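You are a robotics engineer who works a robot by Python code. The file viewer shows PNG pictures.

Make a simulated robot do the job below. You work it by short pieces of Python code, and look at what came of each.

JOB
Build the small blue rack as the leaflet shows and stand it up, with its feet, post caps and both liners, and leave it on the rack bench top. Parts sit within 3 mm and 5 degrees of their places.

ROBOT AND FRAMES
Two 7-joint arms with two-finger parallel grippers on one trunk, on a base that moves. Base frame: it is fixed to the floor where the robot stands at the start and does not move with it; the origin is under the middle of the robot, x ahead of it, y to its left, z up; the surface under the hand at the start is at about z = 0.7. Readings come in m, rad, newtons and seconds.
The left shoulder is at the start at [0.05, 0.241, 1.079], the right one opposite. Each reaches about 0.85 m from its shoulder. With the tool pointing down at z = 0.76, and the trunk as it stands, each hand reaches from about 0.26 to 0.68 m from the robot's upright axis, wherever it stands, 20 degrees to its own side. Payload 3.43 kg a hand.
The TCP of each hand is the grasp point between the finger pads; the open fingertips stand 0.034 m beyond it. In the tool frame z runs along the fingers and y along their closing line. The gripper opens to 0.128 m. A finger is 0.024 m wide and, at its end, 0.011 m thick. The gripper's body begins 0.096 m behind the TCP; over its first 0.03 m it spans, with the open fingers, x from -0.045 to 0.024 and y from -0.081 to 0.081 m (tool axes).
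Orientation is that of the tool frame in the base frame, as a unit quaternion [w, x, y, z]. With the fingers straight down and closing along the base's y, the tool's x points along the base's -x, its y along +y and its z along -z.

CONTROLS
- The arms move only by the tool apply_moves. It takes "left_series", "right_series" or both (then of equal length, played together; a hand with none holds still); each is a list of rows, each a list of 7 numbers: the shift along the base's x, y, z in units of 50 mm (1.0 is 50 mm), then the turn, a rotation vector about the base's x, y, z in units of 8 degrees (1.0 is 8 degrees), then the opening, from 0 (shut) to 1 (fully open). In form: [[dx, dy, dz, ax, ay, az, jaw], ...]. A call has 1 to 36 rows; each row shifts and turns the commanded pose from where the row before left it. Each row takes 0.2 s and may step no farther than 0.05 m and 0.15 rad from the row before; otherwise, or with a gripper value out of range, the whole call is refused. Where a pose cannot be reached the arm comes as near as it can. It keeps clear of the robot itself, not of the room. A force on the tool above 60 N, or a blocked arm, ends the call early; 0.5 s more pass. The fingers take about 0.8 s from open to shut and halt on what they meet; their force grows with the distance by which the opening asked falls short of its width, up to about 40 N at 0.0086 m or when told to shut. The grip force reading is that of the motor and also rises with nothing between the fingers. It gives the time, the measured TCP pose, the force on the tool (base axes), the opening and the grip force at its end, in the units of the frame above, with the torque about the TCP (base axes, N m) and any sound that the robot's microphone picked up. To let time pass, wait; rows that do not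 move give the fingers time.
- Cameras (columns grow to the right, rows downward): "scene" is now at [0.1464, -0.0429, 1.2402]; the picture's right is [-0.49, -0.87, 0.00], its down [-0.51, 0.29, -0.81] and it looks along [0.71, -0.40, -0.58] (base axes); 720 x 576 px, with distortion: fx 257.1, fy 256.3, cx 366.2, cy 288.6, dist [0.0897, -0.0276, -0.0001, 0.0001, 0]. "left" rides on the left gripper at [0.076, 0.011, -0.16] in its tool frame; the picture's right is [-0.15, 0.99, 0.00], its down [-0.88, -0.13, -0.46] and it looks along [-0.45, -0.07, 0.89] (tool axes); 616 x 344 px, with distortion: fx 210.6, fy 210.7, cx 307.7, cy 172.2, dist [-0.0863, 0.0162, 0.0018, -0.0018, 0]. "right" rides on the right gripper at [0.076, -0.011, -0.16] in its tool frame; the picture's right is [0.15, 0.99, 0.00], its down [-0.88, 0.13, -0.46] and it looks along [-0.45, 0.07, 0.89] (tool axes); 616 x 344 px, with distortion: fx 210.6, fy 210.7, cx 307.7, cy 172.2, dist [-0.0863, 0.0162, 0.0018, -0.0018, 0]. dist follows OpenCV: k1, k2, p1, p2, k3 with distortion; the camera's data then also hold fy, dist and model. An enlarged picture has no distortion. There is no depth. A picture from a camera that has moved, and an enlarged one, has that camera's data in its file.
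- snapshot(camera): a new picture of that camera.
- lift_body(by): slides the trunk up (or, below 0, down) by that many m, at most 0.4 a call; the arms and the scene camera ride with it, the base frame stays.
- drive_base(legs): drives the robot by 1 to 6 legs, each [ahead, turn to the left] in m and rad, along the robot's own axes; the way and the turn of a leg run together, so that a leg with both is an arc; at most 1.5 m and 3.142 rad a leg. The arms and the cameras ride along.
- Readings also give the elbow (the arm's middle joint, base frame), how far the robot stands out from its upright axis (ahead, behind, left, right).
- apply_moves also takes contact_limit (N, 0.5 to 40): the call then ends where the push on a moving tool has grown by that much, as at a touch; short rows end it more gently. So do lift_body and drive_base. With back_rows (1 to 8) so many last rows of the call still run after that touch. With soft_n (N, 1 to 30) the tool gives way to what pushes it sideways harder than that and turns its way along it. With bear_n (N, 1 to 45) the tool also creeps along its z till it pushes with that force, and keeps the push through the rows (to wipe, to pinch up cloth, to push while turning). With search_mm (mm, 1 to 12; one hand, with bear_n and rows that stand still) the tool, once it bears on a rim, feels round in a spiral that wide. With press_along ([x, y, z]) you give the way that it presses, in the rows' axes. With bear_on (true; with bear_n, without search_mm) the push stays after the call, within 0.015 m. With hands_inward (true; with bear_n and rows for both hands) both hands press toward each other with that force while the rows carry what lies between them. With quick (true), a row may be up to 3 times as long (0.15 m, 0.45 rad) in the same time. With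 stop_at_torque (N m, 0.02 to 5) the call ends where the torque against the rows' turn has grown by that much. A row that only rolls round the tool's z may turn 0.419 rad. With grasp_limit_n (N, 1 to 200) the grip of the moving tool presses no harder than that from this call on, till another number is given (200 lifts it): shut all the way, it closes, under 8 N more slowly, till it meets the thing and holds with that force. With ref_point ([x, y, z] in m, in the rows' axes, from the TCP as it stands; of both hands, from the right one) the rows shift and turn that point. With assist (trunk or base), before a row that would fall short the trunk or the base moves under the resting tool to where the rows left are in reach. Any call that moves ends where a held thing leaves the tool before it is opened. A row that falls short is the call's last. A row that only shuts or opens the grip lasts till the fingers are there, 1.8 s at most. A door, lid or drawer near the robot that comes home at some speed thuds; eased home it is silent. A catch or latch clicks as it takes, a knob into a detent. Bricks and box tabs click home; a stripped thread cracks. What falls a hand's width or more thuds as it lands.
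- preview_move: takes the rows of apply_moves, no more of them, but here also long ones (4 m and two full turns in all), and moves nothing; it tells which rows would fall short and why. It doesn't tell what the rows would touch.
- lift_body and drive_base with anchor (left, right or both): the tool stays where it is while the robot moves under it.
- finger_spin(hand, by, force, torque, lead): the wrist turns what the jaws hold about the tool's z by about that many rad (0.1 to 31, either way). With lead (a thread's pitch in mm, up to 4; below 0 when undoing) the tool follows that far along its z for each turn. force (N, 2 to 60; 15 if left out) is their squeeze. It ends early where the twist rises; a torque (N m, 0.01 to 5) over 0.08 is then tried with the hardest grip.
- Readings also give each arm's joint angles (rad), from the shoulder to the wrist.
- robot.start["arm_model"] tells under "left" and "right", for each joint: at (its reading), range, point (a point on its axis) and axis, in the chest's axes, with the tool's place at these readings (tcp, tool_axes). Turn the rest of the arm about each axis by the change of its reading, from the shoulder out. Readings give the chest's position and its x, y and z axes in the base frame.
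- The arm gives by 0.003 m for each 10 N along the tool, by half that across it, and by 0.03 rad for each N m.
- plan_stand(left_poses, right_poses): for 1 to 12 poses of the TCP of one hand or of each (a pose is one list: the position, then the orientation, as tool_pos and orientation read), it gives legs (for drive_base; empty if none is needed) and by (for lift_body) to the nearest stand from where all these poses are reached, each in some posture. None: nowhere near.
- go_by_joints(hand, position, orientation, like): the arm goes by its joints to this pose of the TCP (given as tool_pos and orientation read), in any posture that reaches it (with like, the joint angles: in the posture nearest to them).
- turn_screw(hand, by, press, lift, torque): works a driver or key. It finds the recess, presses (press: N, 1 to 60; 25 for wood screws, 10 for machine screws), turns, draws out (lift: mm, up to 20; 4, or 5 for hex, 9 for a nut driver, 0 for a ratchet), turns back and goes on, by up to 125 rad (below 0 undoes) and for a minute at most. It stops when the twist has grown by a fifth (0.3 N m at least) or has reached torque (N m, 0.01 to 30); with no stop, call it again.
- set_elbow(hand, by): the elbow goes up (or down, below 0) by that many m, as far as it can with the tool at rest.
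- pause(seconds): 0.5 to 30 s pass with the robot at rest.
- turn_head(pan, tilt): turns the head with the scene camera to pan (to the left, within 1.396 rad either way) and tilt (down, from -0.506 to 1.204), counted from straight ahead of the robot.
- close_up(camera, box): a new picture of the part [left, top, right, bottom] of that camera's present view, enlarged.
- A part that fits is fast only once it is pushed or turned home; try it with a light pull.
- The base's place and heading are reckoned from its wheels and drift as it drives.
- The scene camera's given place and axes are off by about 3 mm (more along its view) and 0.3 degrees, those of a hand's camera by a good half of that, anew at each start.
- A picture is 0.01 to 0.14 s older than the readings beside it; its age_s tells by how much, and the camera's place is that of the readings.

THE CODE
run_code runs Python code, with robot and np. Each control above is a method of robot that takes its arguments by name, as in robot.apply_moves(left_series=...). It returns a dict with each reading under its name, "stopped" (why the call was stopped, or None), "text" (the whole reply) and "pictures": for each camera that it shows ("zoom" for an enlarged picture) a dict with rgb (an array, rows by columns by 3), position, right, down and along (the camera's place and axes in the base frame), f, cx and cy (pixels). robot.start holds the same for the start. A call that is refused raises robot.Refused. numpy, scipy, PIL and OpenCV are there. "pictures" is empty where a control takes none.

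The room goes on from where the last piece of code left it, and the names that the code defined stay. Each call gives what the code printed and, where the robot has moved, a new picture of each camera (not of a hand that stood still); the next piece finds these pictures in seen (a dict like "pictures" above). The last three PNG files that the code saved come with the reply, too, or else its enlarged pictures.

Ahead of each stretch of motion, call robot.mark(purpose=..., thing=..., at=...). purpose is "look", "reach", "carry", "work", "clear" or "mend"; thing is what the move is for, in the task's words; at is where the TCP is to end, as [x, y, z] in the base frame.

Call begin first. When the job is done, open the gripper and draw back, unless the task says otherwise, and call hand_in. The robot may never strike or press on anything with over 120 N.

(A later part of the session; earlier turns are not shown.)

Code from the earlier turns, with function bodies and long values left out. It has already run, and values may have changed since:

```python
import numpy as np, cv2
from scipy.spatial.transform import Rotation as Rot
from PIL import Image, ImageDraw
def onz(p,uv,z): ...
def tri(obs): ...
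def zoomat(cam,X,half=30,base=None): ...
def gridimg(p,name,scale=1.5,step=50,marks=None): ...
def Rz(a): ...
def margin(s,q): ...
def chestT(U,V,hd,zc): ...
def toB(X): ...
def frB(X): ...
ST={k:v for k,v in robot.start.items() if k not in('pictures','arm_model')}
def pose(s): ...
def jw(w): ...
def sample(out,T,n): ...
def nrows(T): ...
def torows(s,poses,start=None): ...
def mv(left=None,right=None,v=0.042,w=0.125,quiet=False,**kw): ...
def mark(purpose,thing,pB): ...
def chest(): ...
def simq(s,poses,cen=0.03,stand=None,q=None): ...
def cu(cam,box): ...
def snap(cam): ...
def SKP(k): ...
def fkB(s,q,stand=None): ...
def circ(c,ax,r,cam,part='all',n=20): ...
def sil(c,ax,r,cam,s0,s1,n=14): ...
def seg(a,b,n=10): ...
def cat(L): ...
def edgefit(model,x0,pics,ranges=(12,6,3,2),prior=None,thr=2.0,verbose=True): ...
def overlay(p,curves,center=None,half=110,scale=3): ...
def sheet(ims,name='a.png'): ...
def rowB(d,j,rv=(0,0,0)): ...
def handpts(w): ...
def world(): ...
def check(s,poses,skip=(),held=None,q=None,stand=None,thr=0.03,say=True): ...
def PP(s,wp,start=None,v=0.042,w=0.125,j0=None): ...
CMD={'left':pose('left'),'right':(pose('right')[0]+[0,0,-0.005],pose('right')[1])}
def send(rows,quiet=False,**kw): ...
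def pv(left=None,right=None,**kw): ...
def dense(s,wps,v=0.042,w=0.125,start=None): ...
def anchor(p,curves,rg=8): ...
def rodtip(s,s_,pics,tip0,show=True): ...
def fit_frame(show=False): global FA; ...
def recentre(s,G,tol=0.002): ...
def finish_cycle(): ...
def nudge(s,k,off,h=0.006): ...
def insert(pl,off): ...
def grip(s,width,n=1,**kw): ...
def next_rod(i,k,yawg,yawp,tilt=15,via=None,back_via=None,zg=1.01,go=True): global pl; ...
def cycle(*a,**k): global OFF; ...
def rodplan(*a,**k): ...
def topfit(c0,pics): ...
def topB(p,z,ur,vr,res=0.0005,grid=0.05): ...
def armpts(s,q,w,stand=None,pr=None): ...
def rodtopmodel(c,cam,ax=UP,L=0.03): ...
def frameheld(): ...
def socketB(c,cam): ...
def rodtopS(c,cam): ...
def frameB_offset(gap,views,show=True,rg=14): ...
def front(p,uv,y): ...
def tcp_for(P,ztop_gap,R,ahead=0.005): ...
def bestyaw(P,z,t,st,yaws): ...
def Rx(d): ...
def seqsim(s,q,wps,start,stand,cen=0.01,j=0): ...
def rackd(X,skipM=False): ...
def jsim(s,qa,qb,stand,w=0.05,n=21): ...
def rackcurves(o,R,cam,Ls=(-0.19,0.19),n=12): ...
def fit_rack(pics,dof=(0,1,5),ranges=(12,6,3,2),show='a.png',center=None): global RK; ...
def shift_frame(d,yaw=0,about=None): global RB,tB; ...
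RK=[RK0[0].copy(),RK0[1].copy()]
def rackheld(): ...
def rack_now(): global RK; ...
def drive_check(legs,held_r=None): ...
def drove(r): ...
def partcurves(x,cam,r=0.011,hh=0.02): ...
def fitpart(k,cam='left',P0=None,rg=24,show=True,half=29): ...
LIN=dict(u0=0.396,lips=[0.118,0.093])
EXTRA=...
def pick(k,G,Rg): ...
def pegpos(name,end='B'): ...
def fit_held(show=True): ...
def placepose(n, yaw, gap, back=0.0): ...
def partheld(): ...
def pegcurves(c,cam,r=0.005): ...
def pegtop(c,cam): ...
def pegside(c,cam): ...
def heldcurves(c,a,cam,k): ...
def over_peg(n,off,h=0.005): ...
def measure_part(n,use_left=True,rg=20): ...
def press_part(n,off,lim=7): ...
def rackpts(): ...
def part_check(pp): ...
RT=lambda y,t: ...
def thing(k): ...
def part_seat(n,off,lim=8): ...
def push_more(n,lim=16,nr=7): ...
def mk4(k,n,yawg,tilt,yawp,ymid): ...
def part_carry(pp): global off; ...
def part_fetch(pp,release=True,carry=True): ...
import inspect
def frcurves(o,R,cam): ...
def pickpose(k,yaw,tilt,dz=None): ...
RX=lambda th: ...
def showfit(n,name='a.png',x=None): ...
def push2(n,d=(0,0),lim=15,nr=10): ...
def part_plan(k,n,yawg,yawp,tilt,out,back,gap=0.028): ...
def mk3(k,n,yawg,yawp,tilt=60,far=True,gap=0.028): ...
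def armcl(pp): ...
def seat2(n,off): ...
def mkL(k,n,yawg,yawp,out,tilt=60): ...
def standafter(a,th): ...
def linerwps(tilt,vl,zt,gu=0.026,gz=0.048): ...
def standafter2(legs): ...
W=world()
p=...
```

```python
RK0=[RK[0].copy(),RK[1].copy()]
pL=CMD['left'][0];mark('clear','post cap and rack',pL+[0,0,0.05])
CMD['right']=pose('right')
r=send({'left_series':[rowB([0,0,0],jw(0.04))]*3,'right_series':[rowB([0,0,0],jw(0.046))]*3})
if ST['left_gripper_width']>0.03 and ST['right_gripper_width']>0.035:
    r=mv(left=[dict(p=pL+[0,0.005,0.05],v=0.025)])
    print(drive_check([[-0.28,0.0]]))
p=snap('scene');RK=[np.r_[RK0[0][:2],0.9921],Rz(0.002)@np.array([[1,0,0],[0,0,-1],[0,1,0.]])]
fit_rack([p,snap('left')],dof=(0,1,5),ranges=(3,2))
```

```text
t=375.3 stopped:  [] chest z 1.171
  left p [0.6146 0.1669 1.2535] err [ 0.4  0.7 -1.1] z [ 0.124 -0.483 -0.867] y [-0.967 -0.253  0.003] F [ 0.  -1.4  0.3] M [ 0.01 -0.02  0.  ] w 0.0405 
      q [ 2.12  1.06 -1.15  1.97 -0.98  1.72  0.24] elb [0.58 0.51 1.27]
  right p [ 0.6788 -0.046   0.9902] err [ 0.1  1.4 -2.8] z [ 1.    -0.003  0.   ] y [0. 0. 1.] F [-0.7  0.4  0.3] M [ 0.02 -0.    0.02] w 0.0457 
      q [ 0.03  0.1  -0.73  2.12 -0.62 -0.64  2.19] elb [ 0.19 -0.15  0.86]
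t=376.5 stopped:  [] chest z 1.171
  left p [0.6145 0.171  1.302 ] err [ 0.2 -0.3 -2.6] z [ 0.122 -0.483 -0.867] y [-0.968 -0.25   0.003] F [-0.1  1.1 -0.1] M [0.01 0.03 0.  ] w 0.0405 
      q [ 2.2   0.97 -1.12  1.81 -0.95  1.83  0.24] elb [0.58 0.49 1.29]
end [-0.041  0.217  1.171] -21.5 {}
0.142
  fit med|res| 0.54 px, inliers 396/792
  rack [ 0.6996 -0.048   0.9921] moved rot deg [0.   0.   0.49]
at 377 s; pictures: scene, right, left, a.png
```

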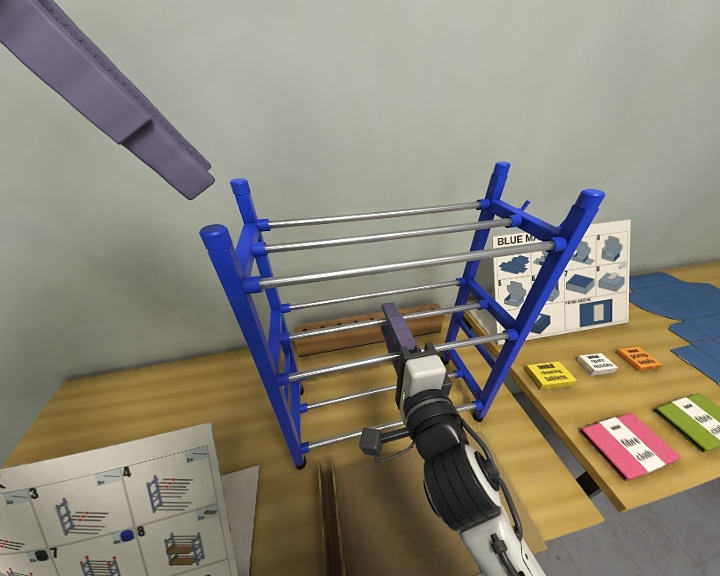

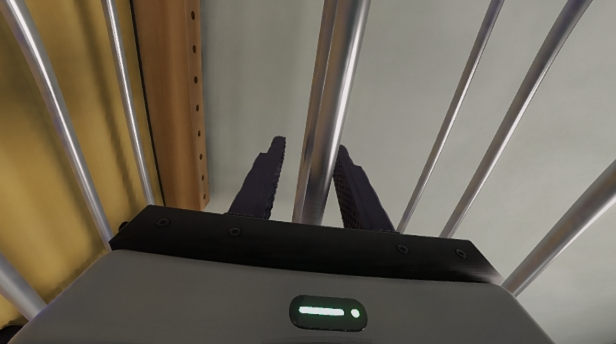

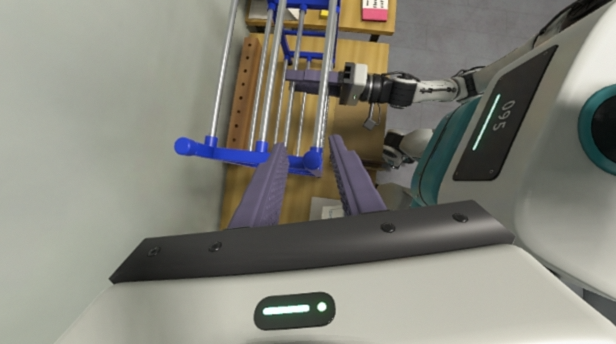

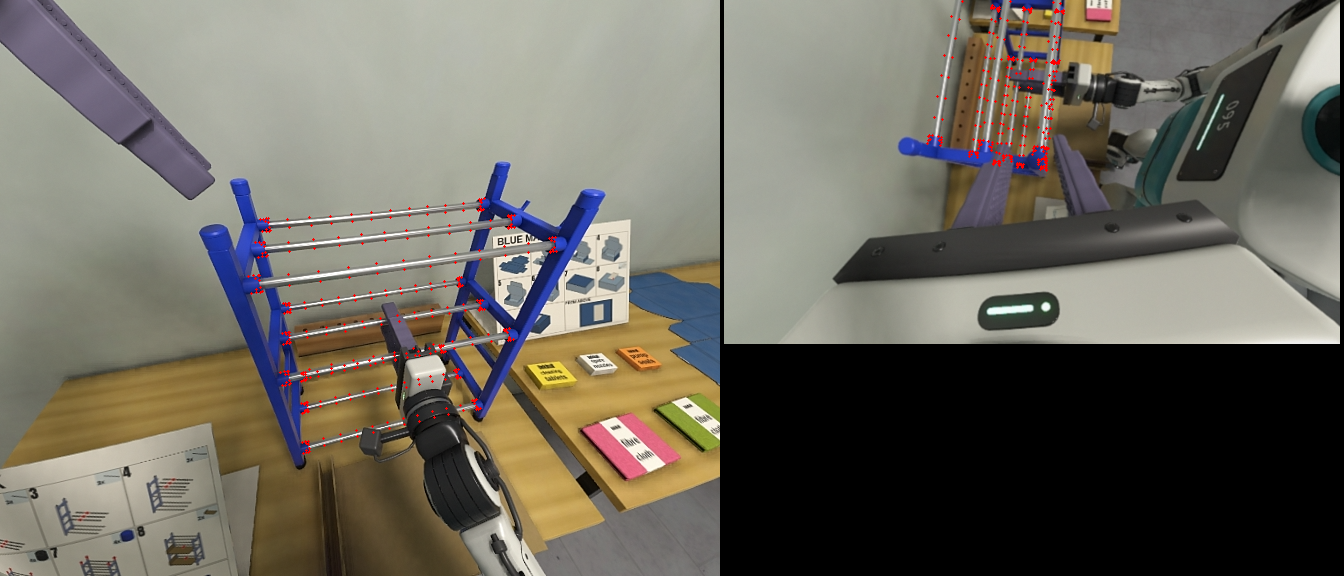

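```python
mark('clear','the small blue rack',pose('right')[0]+[-0.26,0.10,0])
drove(robot.drive_base(legs=[[-0.28,0.0]]))
RK1=[RK[0].copy(),RK[1].copy()]
fit_rack([snap('scene'),snap('right')],dof=(0,1,5),ranges=(6,3,2))
```

```text
t=378.8 stopped:  [] chest z 1.172
  left p [0.3469 0.274  1.3021] err [0. 0. 0.] z [ 0.124 -0.482 -0.867] y [-0.968 -0.251  0.001] F [-0.6 -0.4  0.2] M [ 0.01  0.   -0.02] w 0.0405 
      q [ 2.2   0.97 -1.12  1.81 -0.95  1.83  0.24] elb [0.32 0.59 1.29]
  right p [0.4124 0.0557 0.99  ] err [0. 0. 0.] z [ 1.    -0.003  0.   ] y [0. 0. 1.] F [ 0.7 -0.2  0.1] M [-0.    0.01  0.03] w 0.0457 
      q [ 0.03  0.1  -0.73  2.13 -0.62 -0.64  2.19] elb [-0.08 -0.05  0.86]
  stand [-0.049  0.216  1.172] -21.5
  fit med|res| 0.54 px, inliers 427/792
  rack [ 0.7034 -0.0492  0.9921] moved rot deg [ 0.    0.   -0.02]
at 379 s; pictures: scene, right, left, a.png
```

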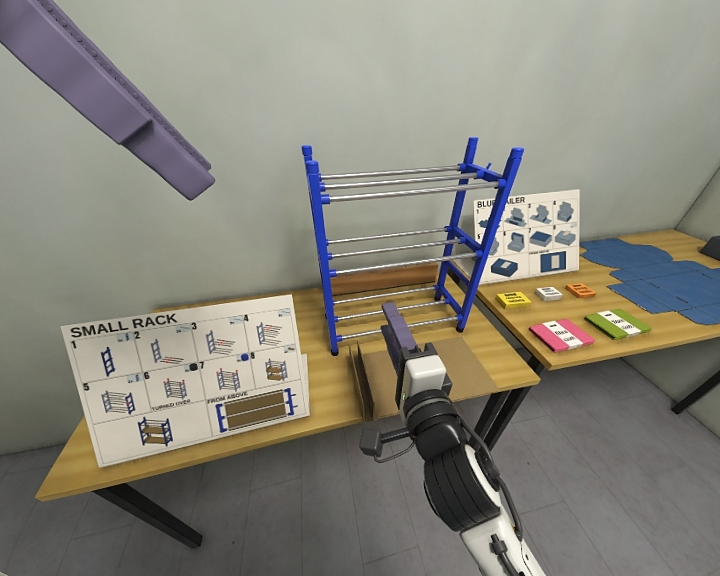

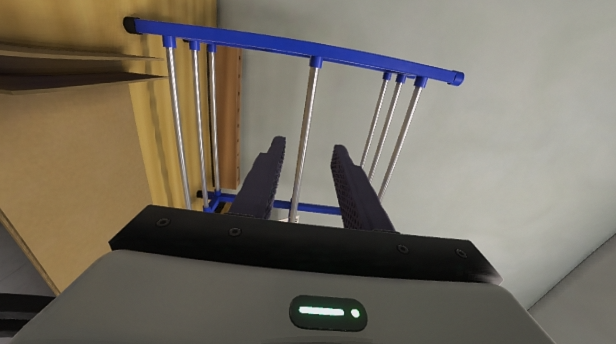

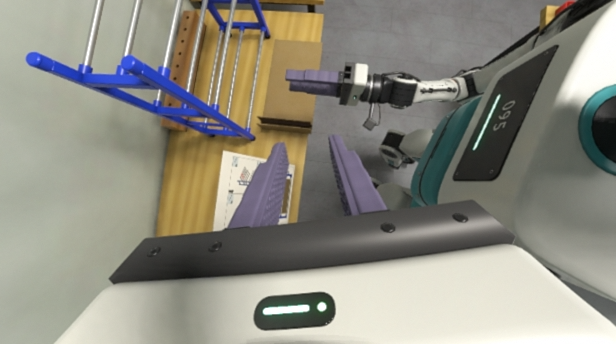

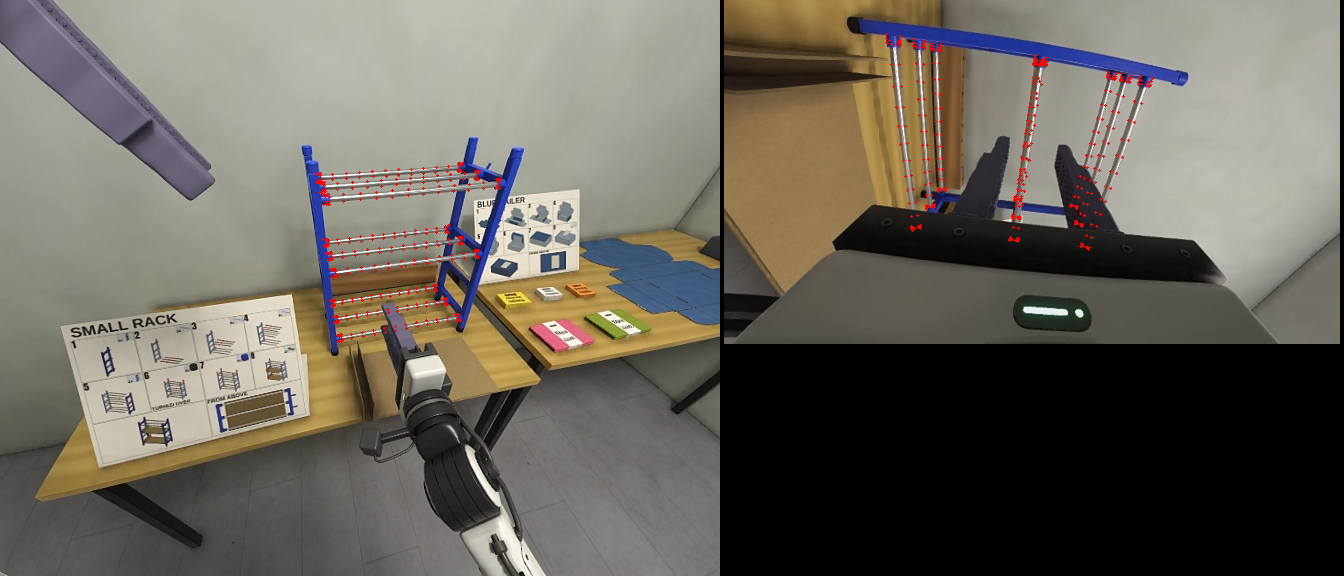

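```python
shift_frame(RK[0]-RK1[0]);RK=[RK1[0].copy(),RK[1]]
p=cu('scene',[200,370,320,445]);im=np.asarray(p['rgb']).astype(np.uint8);sheet([cv2.resize(im,None,fx=1.6,fy=1.6,interpolation=cv2.INTER_CUBIC)])
ZS=cu('scene',[330,325,455,425]);ZL=zoomat('left',frB([0.49,0.1,0.73]),29);ZR=cu('right',[0,20,180,120])
for nm,p in (('b.png',ZS),):gridimg(p,nm,1.5)
i1=gridimg(ZL,'c.png',1.5);i2=gridimg(ZR,'c.png',1.5);Image.fromarray(np.vstack([i1[:,:min(i1.shape[1],i2.shape[1])],i2[:,:min(i1.shape[1],i2.shape[1])]])).save('c.png');print(i1.shape,i2.shape)
```

```text
(519, 924, 3) (519, 924, 3)
at 379 s; pictures: a.png, b.png, c.png
```

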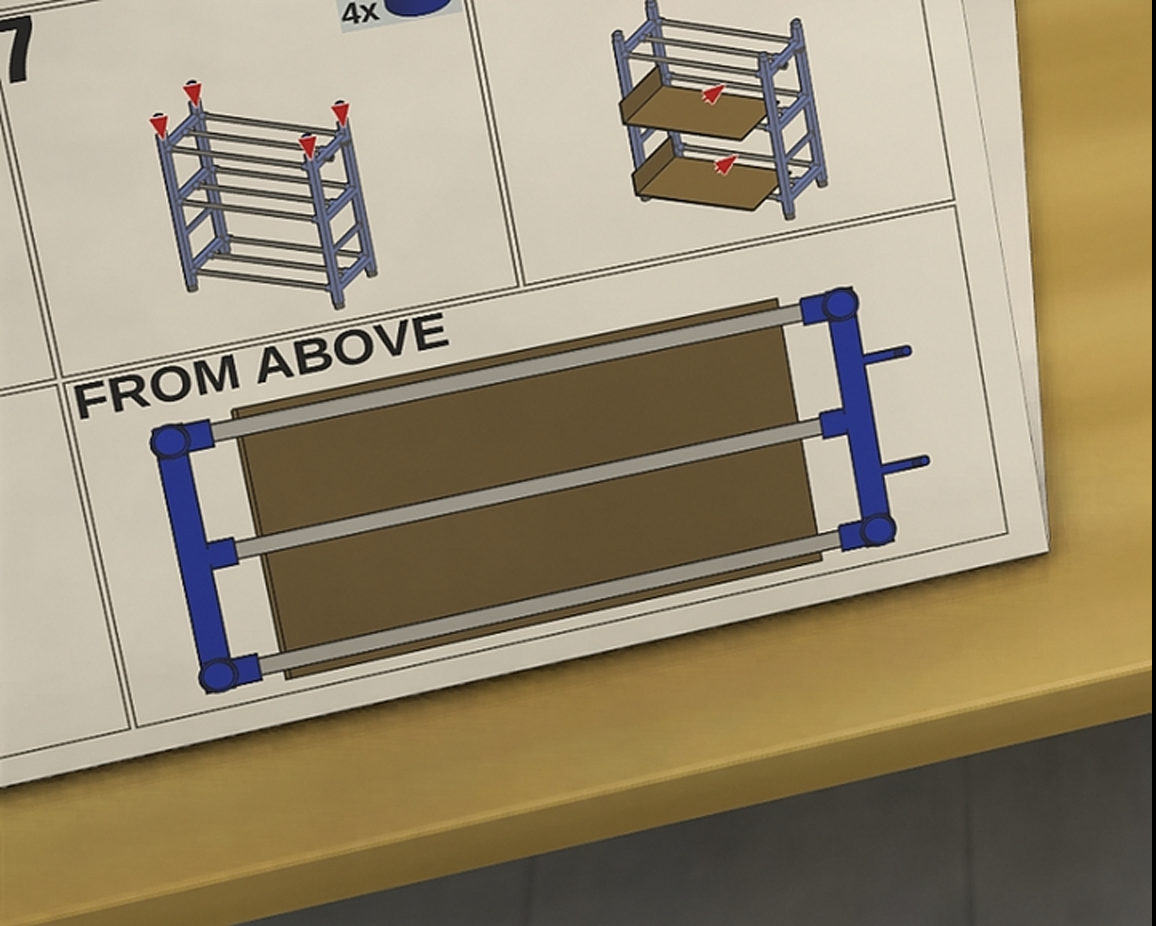

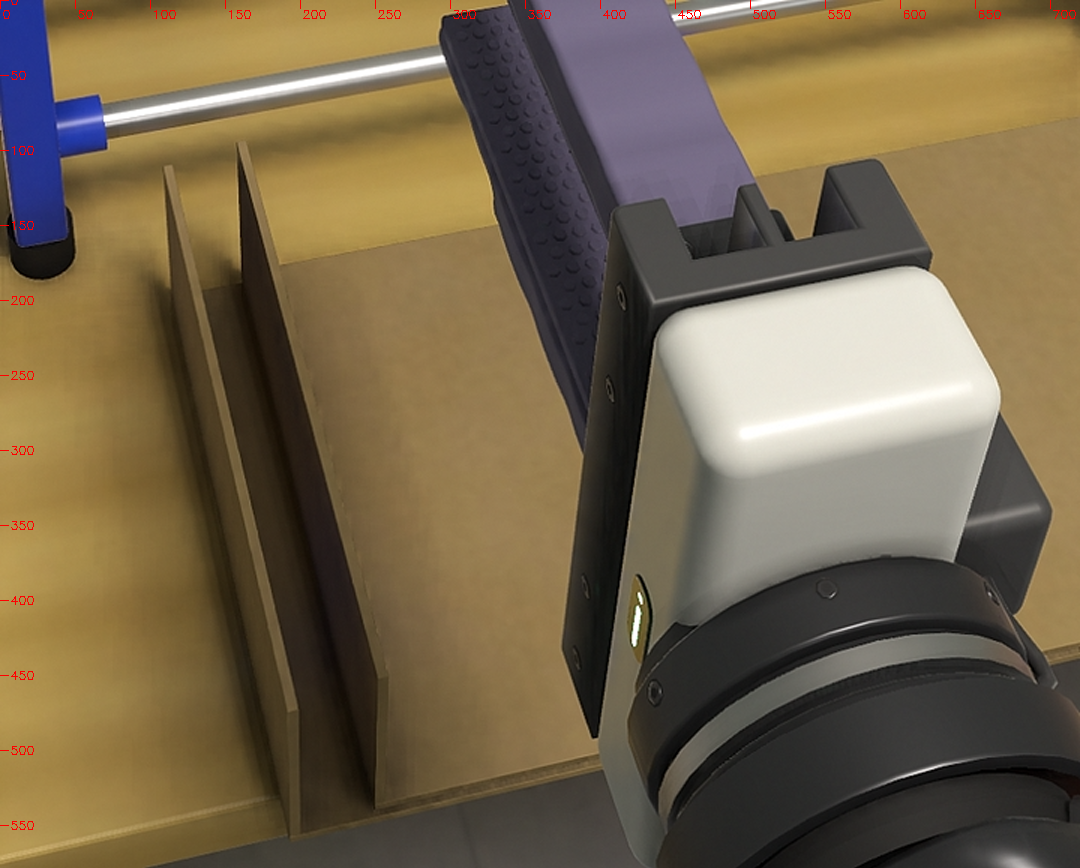

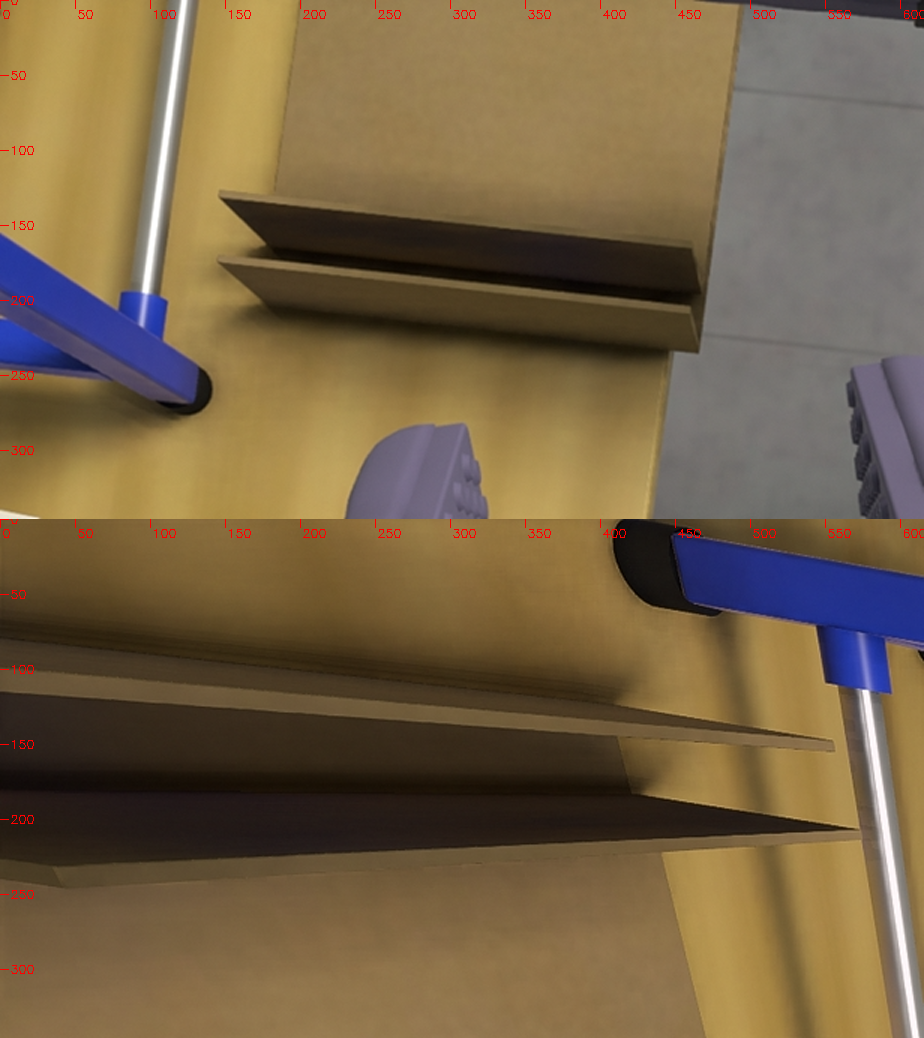

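```python
hh_=lambda uv:(np.array(uv,float)+.5)/1.5-.5
T3={}
for nm,obs in {'lo far':[(ZS,(168,166)),(ZL,(218,259)),(ZR,(833,227))],'lo near':[(ZS,(293,711)),(ZL,(690,308))],'up far':[(ZS,(241.5,142.5)),(ZL,(220,194)),(ZR,(860,314))],'up near':[(ZS,(382,679)),(ZL,(692,245)),(ZR,(58,357))],'lo nb':[(ZS,(288,837)),(ZL,(700,352))]}.items():
    X,res=tri([(p,hh_(uv)) for p,uv in obs]);T3[nm]=toB(X);print(nm,toB(X).round(4),(res*1000).round(1))
for p,uv,n in [(ZL,(220,194),'upfar'),(ZL,(692,245),'upnear'),(ZL,(218,259),'lofar'),(ZL,(690,308),'lonear')]:print(n,toB(onz(p,hh_(uv),0.7725 if n[0]=='u' else 0.77)).round(4))
print(RK)
```

```text
lo far [0.5838 0.1158 0.7684] [1.1 1.2 2.2]
lo near [0.3929 0.1161 0.769 ] [0.3 0.3]
up far [0.5852 0.0909 0.7721] [1.  0.9 1.9]
up near [0.395  0.0911 0.7726] [1.2 0.9 1.9]
lo nb [0.3922 0.1184 0.7035] [0.2 0.2]
upfar [0.5851 0.0919 0.7725]
upnear [0.3951 0.0919 0.7725]
lofar [0.5831 0.1174 0.77  ]
lonear [0.3929 0.1161 0.77  ]
[array([ 0.6996, -0.048 ,  0.9921]), array([[ 0.9999,  0.    ,  0.0103],
       [ 0.0103,  0.    , -0.9999],
       [ 0.    ,  1.    ,  0.    ]])]
at 379 s; pictures: none, as the robot has not moved
```

```python
LIN={'u0':0.393,'lips':[0.116,0.0915]}
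RL45=RT(0,45);zd=RL45[:,2]
GL=np.array([0.395+0.013,0.0915,0.7725-0.013])
pR,RR=CMD['right']
park=[dict(p=[0.36,-0.12,0.99],R=Rz(np.radians(-8))@RR,r=0.08),dict(p=[0.27,-0.38,0.97],R=Rz(np.radians(-25))@RR)]
toL=[dict(p=[0.36,0.20,1.18],R=RT(-35,50),j=jw(0.012),r=0.08),dict(p=[0.36,0.10,0.92],R=RT(0,45),r=0.06),dict(p=GL-zd*0.055,R=RL45,v=0.025)]
def both(left,right):
    Ps={}
    for s,wp in(('left',left),('right',right)):
        o,T=dense(s,wp,0.042,0.125,CMD[s]);Ps[s]=list(sample(o,T,nrows(T)))
    n=max(len(v) for v in Ps.values())
    for s in Ps:Ps[s]+=[Ps[s][-1]]*(n-len(Ps[s]))
    return {s+'_series':torows(s,Ps[s],CMD[s]) for s in Ps},Ps
rows,Ps=both(toL,park);print(len(rows['left_series']),robot.preview_move(**rows)['text'][:300])
QL,_=check('left',Ps['left'],thr=0.06);QR,_=check('right',Ps['right'],thr=0.06)
from scipy.spatial.distance import cdist
o=[]
for ql,qr in zip(QL,QR):
    A=armpts('left',ql,0.02)[0];B=armpts('right',qr,0.046)[0];o.append(round(float((cdist(A[:,:3],B[:,:3])-A[:,3:]-B[:,3]).min()),2))
print(o,fkB('left',QL[-1])[2][3].round(2),fkB('right',QR[-1])[2][3].round(2))
```

```text
19 every row is in reach
   left 19 rows; q [ 1.48 -0.03 -2.19  1.81 -2.39  1.6   2.48] m 0.11 err 0.000 {'lips': (0.009, 'hand', 18)}
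   right 19 rows; q [-0.34  0.64  0.27  2.02  0.02 -0.22  2.23] m 0.24 err 0.000 {}
[0.27, 0.27, 0.28, 0.28, 0.28, 0.29, 0.29, 0.28, 0.27, 0.26, 0.25, 0.23, 0.23, 0.23, 0.23, 0.23, 0.23, 0.23, 0.24] [0.36 0.29 1.13] [-0.22 -0.18  0.93]
at 379 s; pictures: scene
```

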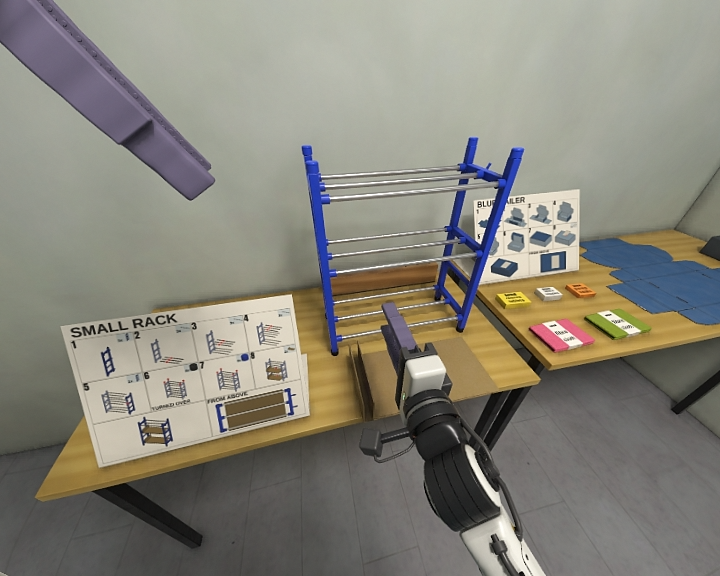

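```python
toL[-1]['p']=GL-zd*0.068
rows,Ps=both(toL,park)
mark('reach','upper liner',GL);r=send(rows)
p=zoomat('left',frB([0.43,0.10,0.765]),45)
def lipc(u0,v,zt,L=0.19,th=0.0015):
    return cat([seg([u0,v+s*th,zt],[u0+L,v+s*th,zt],40) for s in(-1,1)]+[seg([u0,v-th,zt],[u0,v+th,zt],4)])
sheet([overlay(p,[(lipc(0.395,0.0915,0.7725)[0],(255,0,0)),(lipc(0.393,0.116,0.77)[0],(0,255,0))],scale=2)])
```

```text
t=383.8 stopped:  [] chest z 1.172
  left p [0.3587 0.0906 0.8069] err [-1.2 -0.9 -0.7] z [ 0.709 -0.004 -0.705] y [-0.    -1.     0.005] F [ 0.4 -0.5 -0.2] M [-0.01 -0.    0.04] w 0.0124 
      q [ 1.46 -0.02 -2.15  1.84 -2.4   1.65  2.48] elb [0.36 0.29 1.13]
  right p [ 0.2699 -0.3804  0.9709] err [-0.1 -0.4  0.9] z [ 0.908 -0.42   0.003] y [-0.003  0.001  1.   ] F [ 0.2 -0.6  0.1] M [0.04 0.01 0.04] w 0.0457 
      q [-0.37  0.71  0.25  2.02 -0.21 -0.22  2.52] elb [-0.23 -0.19  0.95]
at 384 s; pictures: scene, right, left, a.png
```

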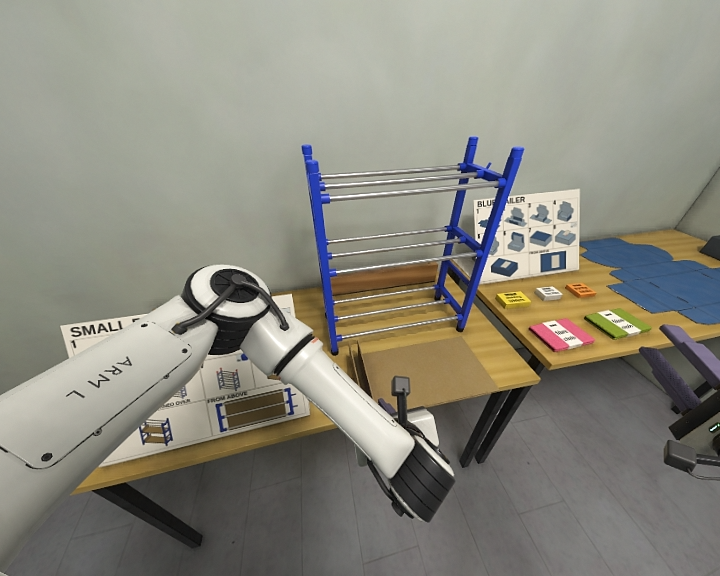

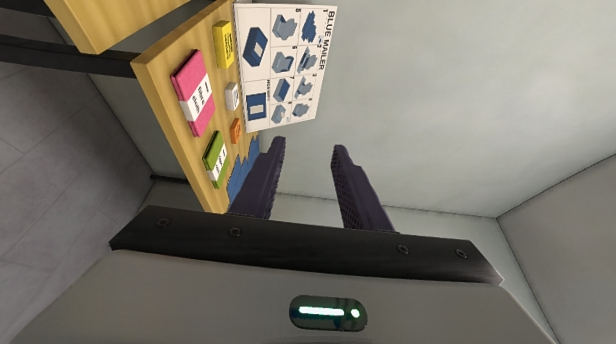

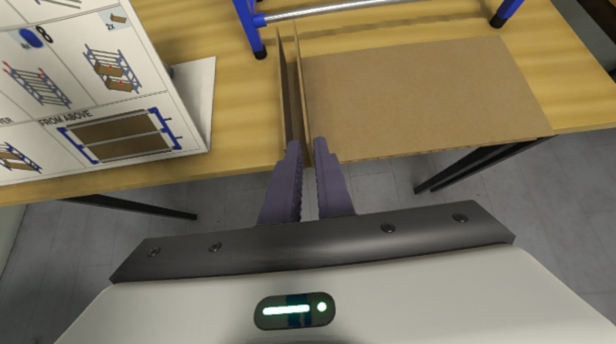

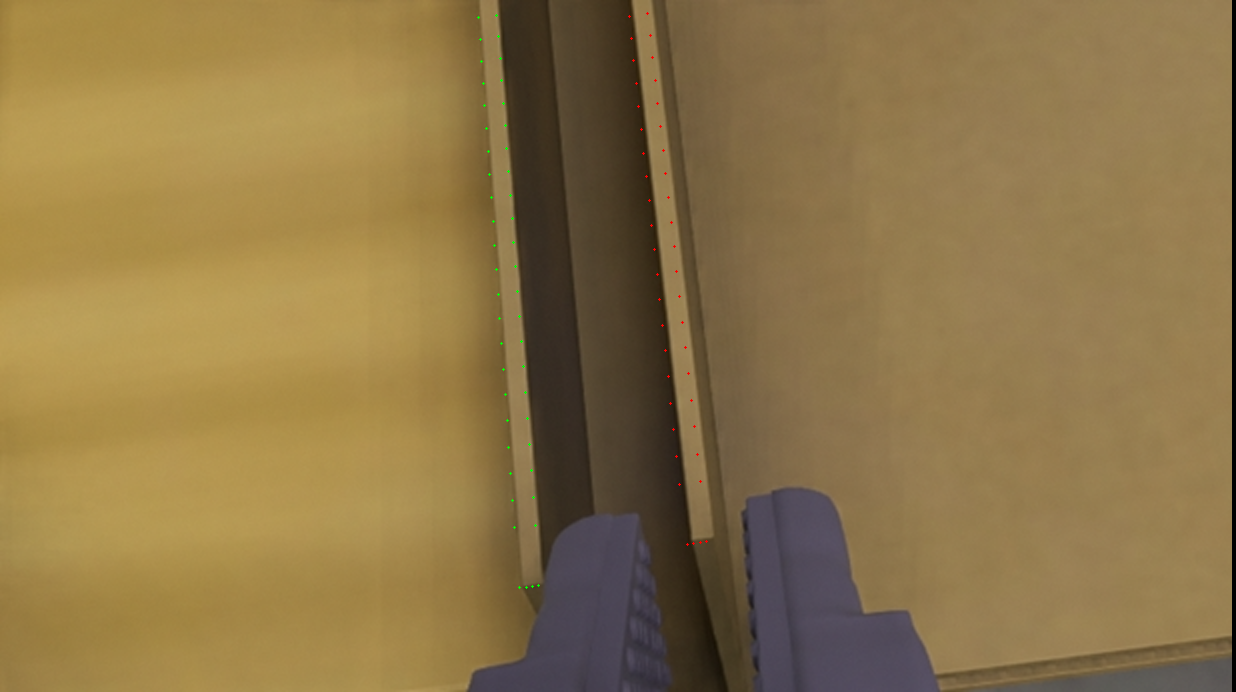

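```python
LD=dict(L=0.336,W=0.190,H=0.070,t=0.0028)
def linercurves(o,R,L=None,W=None,near=True,n=24):
    """o: bottom centre of the lip's outer face; R columns: depth, left, up"""
    L=L or LD['L'];W=W or LD['W'];t=LD['t'];H=LD['H'];P=lambda a,b,c:o+R@[a,b,c]
    C=[seg(P(W/2,-0.03,t),P(W/2,-L,t),n),seg(P(W/2,-L,t),P(-W/2,-L,t),n),seg(P(-W/2+0.04,0,H),P(W/2,0,H),n//2),seg(P(-W/2+0.04,-t,H),P(W/2,-t,H),n//2)]
    if near:C.append(seg(P(-W/2,-0.04,t),P(-W/2,-L,t),n))
    return cat(C)
pl=snap('left');pz1=zoomat('left',frB([0.5,-0.2,0.705]),75);pz2=zoomat('left',frB([0.5,0.06,0.74]),75);ps=cu('scene',[345,310,505,438])
for nm,pics in(('hand',[pz1,pz2]),('scene',[ps])):
    x=edgefit(lambda x,cam,p:linercurves(np.r_[x[:2],0.7028],Rz(x[2]/0.2),x[3],x[4]),[0.49,0.0923,0,0.336,0.19],pics,ranges=(8,4,2));print(nm,x.round(4),np.degrees(x[2]/0.2))
    sheet([overlay(p,[(linercurves(np.r_[x[:2],0.7028],Rz(x[2]/0.2),x[3],x[4])[0],(255,0,0))],scale=1) for p in pics],'a.png' if nm=='hand' else 'b.png')
ZB=0.9921-0.231+0.006;ZM=0.9921+0.006
def tierwps(zt,G,dz=0.018):
    z=G[2]+(zt-0.703)
    return [dict(p=[G[0],G[1],G[2]+0.03],R=RL45,r=0.02),dict(p=[G[0],0.118,z+dz],r=0.02),dict(p=[G[0]+0.21,0.118,z+dz],r=0),dict(p=[G[0]+0.21,0.118,z],r=0),dict(p=[G[0]+0.16,0.118,z+0.05],r=0.02),dict(p=[G[0]-0.04,0.118,z+0.06],r=0.03)]
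wp=[dict(p=GL,r=0)]+tierwps(ZB,GL)+[dict(p=GL+[0,0.025,0],r=0)]+tierwps(ZM,GL+[0,0.025,0]);print(pv(left=wp))
P=PP('left',wp,CMD['left']);Q,b=check('left',P,thr=0.06,skip=['lips']);print(Q[::12].round(2))
```

```text
fit med|res| 0.37 px, inliers 13/192
hand [-0.0664  0.1089 -0.0057  0.1002  1.3114] -1.628130777750443
  fit med|res| 0.09 px, inliers 83/96
scene [0.4901 0.0962 0.0002 0.3438 0.1906] 0.06418562970015528
ok
   left 78 rows; q [ 2.2   0.22 -1.71  2.07 -1.68  1.73  2.14] m 0.25 err 0.000 {'leaflet': (0.039, 'hand', 18), 'bench': (0.03, 'hand', 37), 'rack': (0.005, 'hand', 63)}
[[ 1.45 -0.02 -2.16  1.82 -2.4   1.64  2.46]
 [ 1.56  0.27 -2.1   1.7  -2.42  1.38  2.12]
 [ 1.59  0.32 -2.    1.73 -2.4   1.42  2.03]
 [ 1.38  0.12 -2.16  1.8  -2.54  1.58  2.38]
 [ 1.8   0.25 -1.84  2.07 -2.11  1.74  2.2 ]
 [ 1.95  0.38 -1.86  1.62 -2.01  1.44  1.65]
 [ 2.1   0.34 -1.77  1.92 -1.85  1.66  1.9 ]]
at 384 s; pictures: scene, a.png, b.png
```

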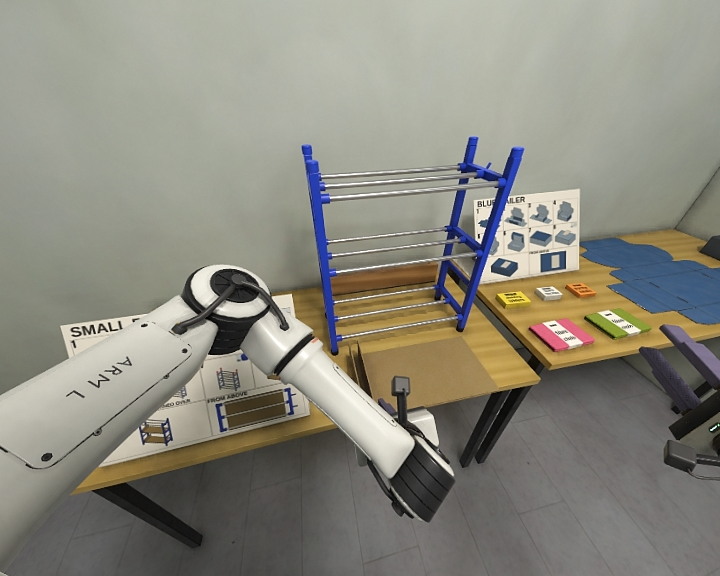

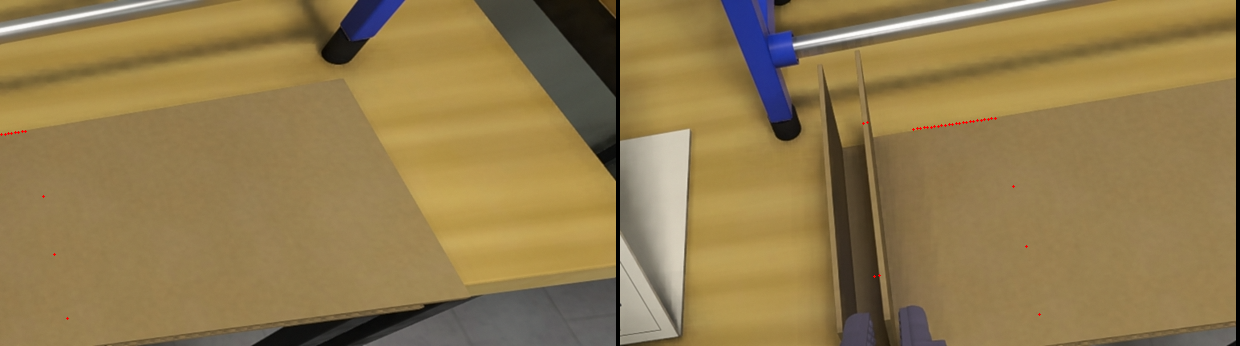

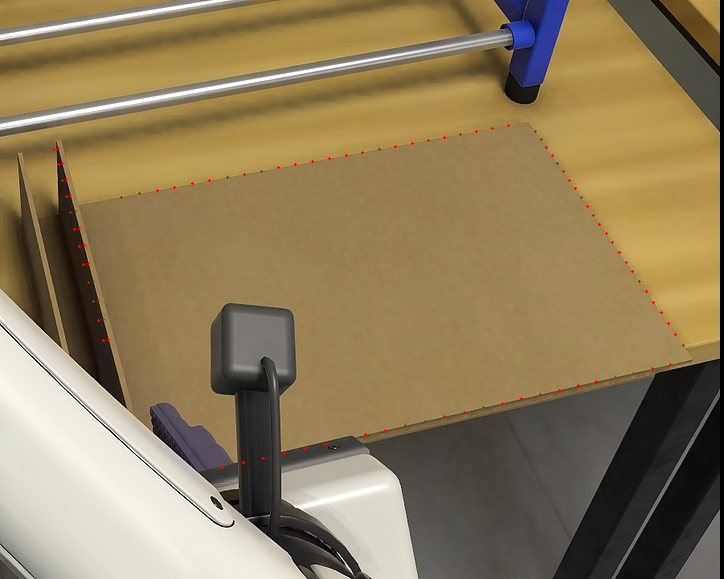

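```python
def linercurves(o,R,L=None,W=None,near=True,n=24,lip=True):
    L=L or LD['L'];W=W or LD['W'];t=LD['t'];H=LD['H'];P=lambda a,b,c:o+R@[a,b,c]
    C=[seg(P(W/2,-0.03,t),P(W/2,-L,t),n),seg(P(W/2,-L,t),P(-W/2,-L,t),n)]
    if lip:C+=[seg(P(-W/2+0.04,0,H),P(W/2,0,H),n//2),seg(P(-W/2+0.04,-t,H),P(W/2,-t,H),n//2)]
    if near:C.append(seg(P(-W/2,-0.04,t),P(-W/2,-L,t),n))
    return cat(C)
import builtins
def edgefit2(model,x0,pics,ranges=(6,3,2),prior=None,thr=1.5,verbose=True):
    # as edgefit, but points that leave the picture cannot drag the fit
    x=np.array(x0,float)
    for rg in ranges:
        x1=edgefit(lambda d,cam,p:model(x+d,cam,p),np.zeros(len(x))+1e-9,pics,ranges=(rg,),prior=prior if prior is not None else [0.003]*len(x),thr=thr,verbose=verbose and rg==ranges[-1]);x=x+x1
    return x
for nm,pics in(('hand',[pz1,pz2]),('scene',[ps])):
    x=edgefit2(lambda x,cam,p:linercurves(np.r_[x[:2],0.7028],Rz(x[2]/0.2),x[3],x[4]),[0.4905,0.0923,0,0.339,0.19],pics,ranges=(4,3,2));print(nm,x.round(4),np.degrees(x[2]/0.2))
    sheet([overlay(p,[(linercurves(np.r_[x[:2],0.7028],Rz(x[2]/0.2),x[3],x[4])[0],(255,0,0))],scale=1) for p in pics],'a.png' if nm=='hand' else 'b.png')
```

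```text
  fit med|res| 0.21 px, inliers 93/192
hand [0.4913 0.0921 0.0004 0.3411 0.1914] 0.12043191311532997
  fit med|res| 0.08 px, inliers 94/96
scene [0.4901 0.0933 0.0002 0.3409 0.1906] 0.05875808199451825
at 384 s; pictures: a.png, b.png
```

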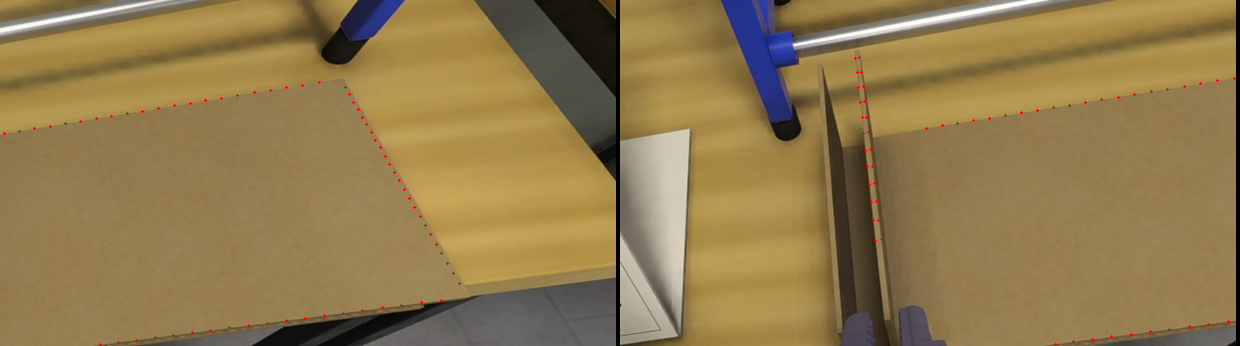

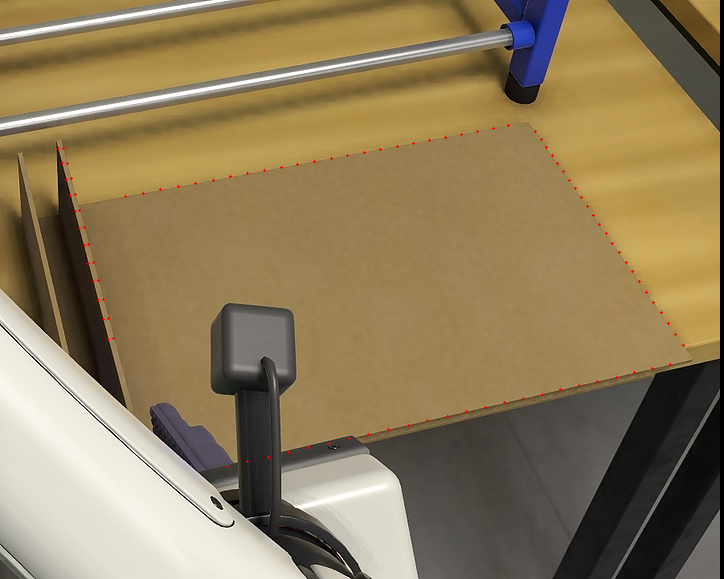

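```python
LD.update(L=0.340,W=0.190)
GL=np.array([0.409,0.0908,0.7595]);e=pose('left')[0]-CMD['left'][0]
r=mv(left=[dict(p=GL-e*0.5,R=RL45,v=0.018)])
if not r.get('stopped') and np.linalg.norm(ST['left_ft_force'])<3:
    grip('left',0);pg,Rg_=pose('left')
    LT=[Rg_.T@(np.array([0.4912,0.0921,0.7028])-pg),Rg_.T@Rz(0.001)]
    if 0.0003<ST['left_gripper_width']<0.005 or True:
        mark('carry','upper liner',[0.618,0.120,0.7595+ZB-0.7028])
        r=mv(left=[dict(p=CMD['left'][0]+[0,0,0.088],v=0.022)])
        def liner_now():
            p,R=pose('left');return p+R@LT[0],R@LT[1]
        o,R=liner_now();pl=snap('left');ps=cu('scene',[325,260,525,420])
        sheet([overlay(pl,[(linercurves(o,R)[0],(255,0,0))],scale=2)]);sheet([overlay(ps,[(linercurves(o,R)[0],(255,0,0))],scale=1)],'b.png')
```

```text
t=385.3 stopped:  [] chest z 1.172
  left p [0.4097 0.0887 0.7607] err [ 0.1 -2.6  0.9] z [ 0.707 -0.002 -0.707] y [ 0.002 -1.     0.004] F [-0.6 -0.1  0. ] M [ 0.01 -0.03 -0.03] w 0.0124 
      q [ 1.4   0.01 -2.22  1.65 -2.48  1.48  2.4 ] elb [0.36 0.3  1.11]
t=386.1 stopped:  [] chest z 1.172
  left p [0.4099 0.0887 0.7608] err [ 0.3 -2.5  1. ] z [ 0.707 -0.    -0.707] y [ 0.001 -1.     0.002] F [-1.2 -0.4  0.1] M [ 0.04 -0.03 -0.05] w 0.0025 
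      q [ 1.4   0.01 -2.22  1.65 -2.48  1.48  2.4 ] elb [0.36 0.3  1.11]
t=387.6 stopped:  [] chest z 1.172
  left p [0.4097 0.09   0.8484] err [ 0.1 -1.2  0.6] z [ 0.707 -0.    -0.707] y [ 0.001 -1.     0.002] F [-0.2 -0.2 -0.3] M [ 0.06  0.01 -0.04] w 0.0025 
      q [ 1.58  0.08 -2.1   1.84 -2.34  1.58  2.34] elb [0.38 0.32 1.16]
at 388 s; pictures: scene, left, a.png, b.png
```

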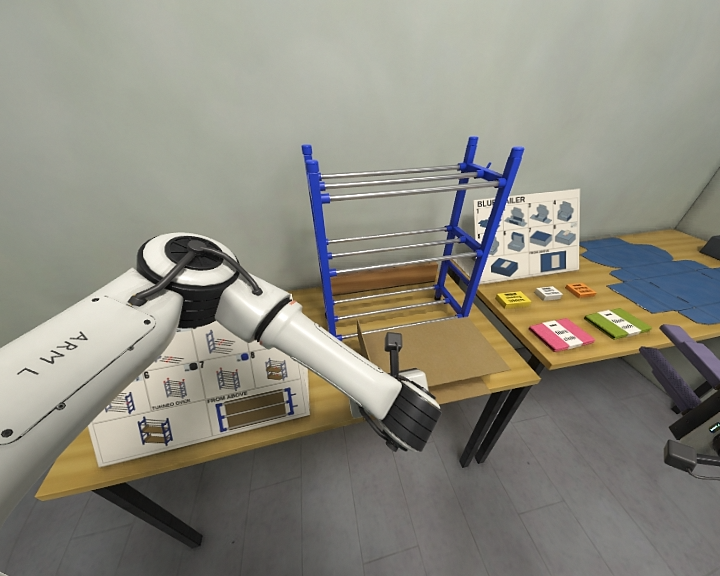

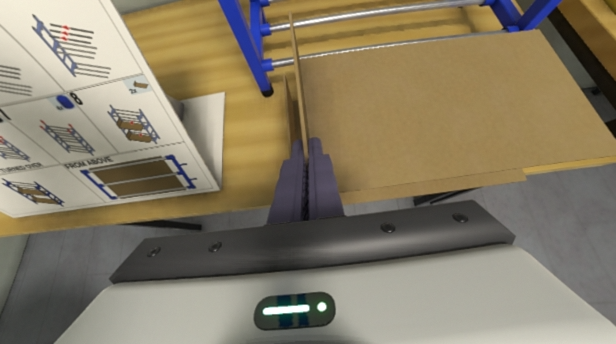

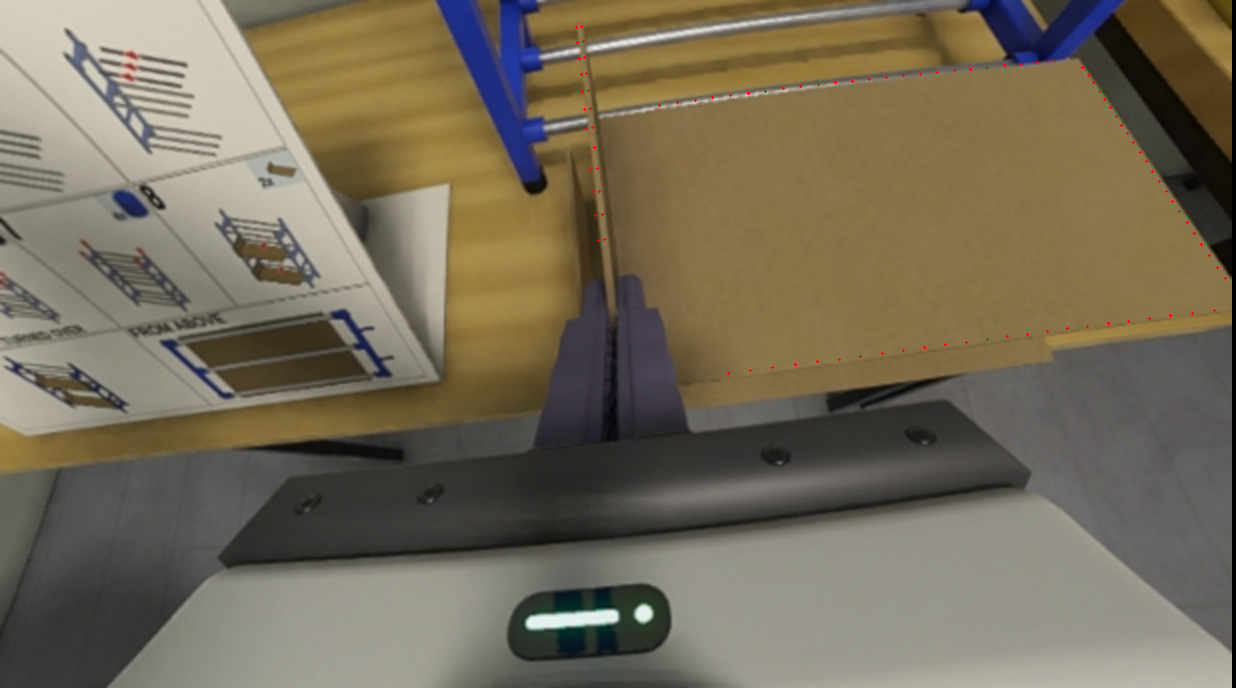

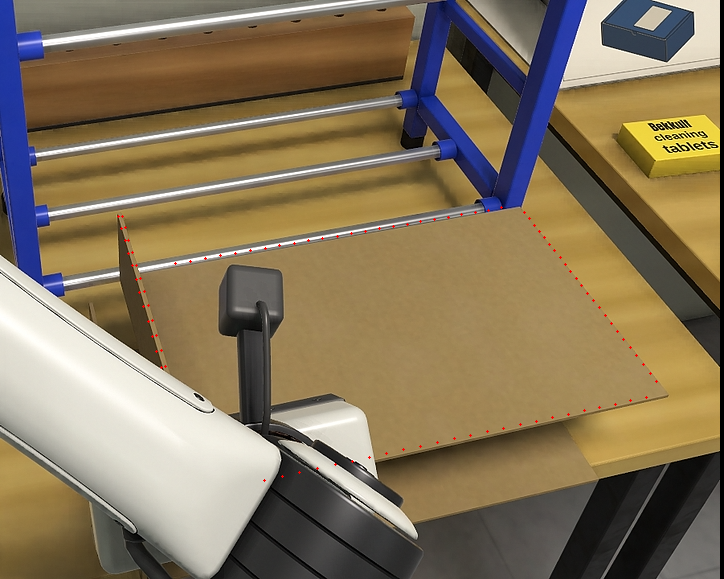

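```python
def tiercurves(o,R,cam,hh,rods=(-0.082,0,0.082),Ls=(-0.17,0.17)):
    L=[]
    for u in rods:
        if Ls:L.append(sil(o+R@[u,hh,0],R[:,2],0.006,cam,Ls[0],Ls[1],14))
        for sg in (-1,1):
            c_=o+R@[u,hh,sg*0.1845];L.append(sil(c_,sg*R[:,2],0.0095,cam,0.002,0.012,4));L.append(circ(c_,R[:,2],0.0095,cam,'near',14))
    return cat(L)
def un6(o,R,x):return o+x[:3],Rot.from_rotvec(np.array(x[3:6])/0.2).as_matrix()@R
PZ=[cu('left',[200,0,400,112]),cu('left',[416,0,616,112]),cu('left',[416,80,616,192]),cu('left',[270,90,470,202])];ps=cu('scene',[325,260,525,420])
o,R=liner_now()
x=edgefit2(lambda x,cam,p:linercurves(*un6(o,R,x)),np.zeros(6),PZ+[ps],ranges=(5,3,2));print('liner d',(x[:3]*1000).round(1),np.degrees(x[3:]/0.2).round(2));oL,RLn=un6(o,R,x)
for nm,pics in(('hand',PZ[:2]),('scene',[ps]),('scene all',[cu('scene',[290,130,540,365])])):
    xr=edgefit2(lambda x,cam,p:(rackcurves if nm=='scene all' else lambda o,R,c:tiercurves(o,R,c,-0.231))(RK[0]+[x[0],x[1],0],Rz(x[2]/0.2)@RK[1],cam),np.zeros(3),pics,ranges=(5,3,2));print(nm,(xr[:2]*1000).round(1),np.degrees(xr[2]/0.2).round(2))
    if nm=='hand':xh=xr
RKh=[RK[0]+[xh[0],xh[1],0],Rz(xh[2]/0.2)@RK[1]]
ims=[overlay(p,[(linercurves(oL,RLn)[0],(255,0,0)),(tiercurves(*RKh,toB(p['position']),-0.231)[0],(0,255,0))],scale=1) for p in PZ]
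Image.fromarray(np.vstack([np.hstack(ims[:2]),np.hstack([ims[3],ims[2]])])).save('a.png');print(oL,RLn.round(4))
```

```text
fit med|res| 0.43 px, inliers 136/480
liner d [-2.5 -1.5 -0.9] [-0.15 -0.88  0.26]
  fit med|res| 0.45 px, inliers 76/348
hand [-0.5 -1.6] -0.08
  fit med|res| 0.24 px, inliers 142/174
scene [-1.7 -1.1] -0.02
  fit med|res| 0.24 px, inliers 268/396
scene all [-1.8 -0.9] -0.01
[0.4885 0.0919 0.7895] [[ 0.9999 -0.0056 -0.0154]
 [ 0.0056  1.      0.0026]
 [ 0.0154 -0.0027  0.9999]]
at 388 s; pictures: a.png
```

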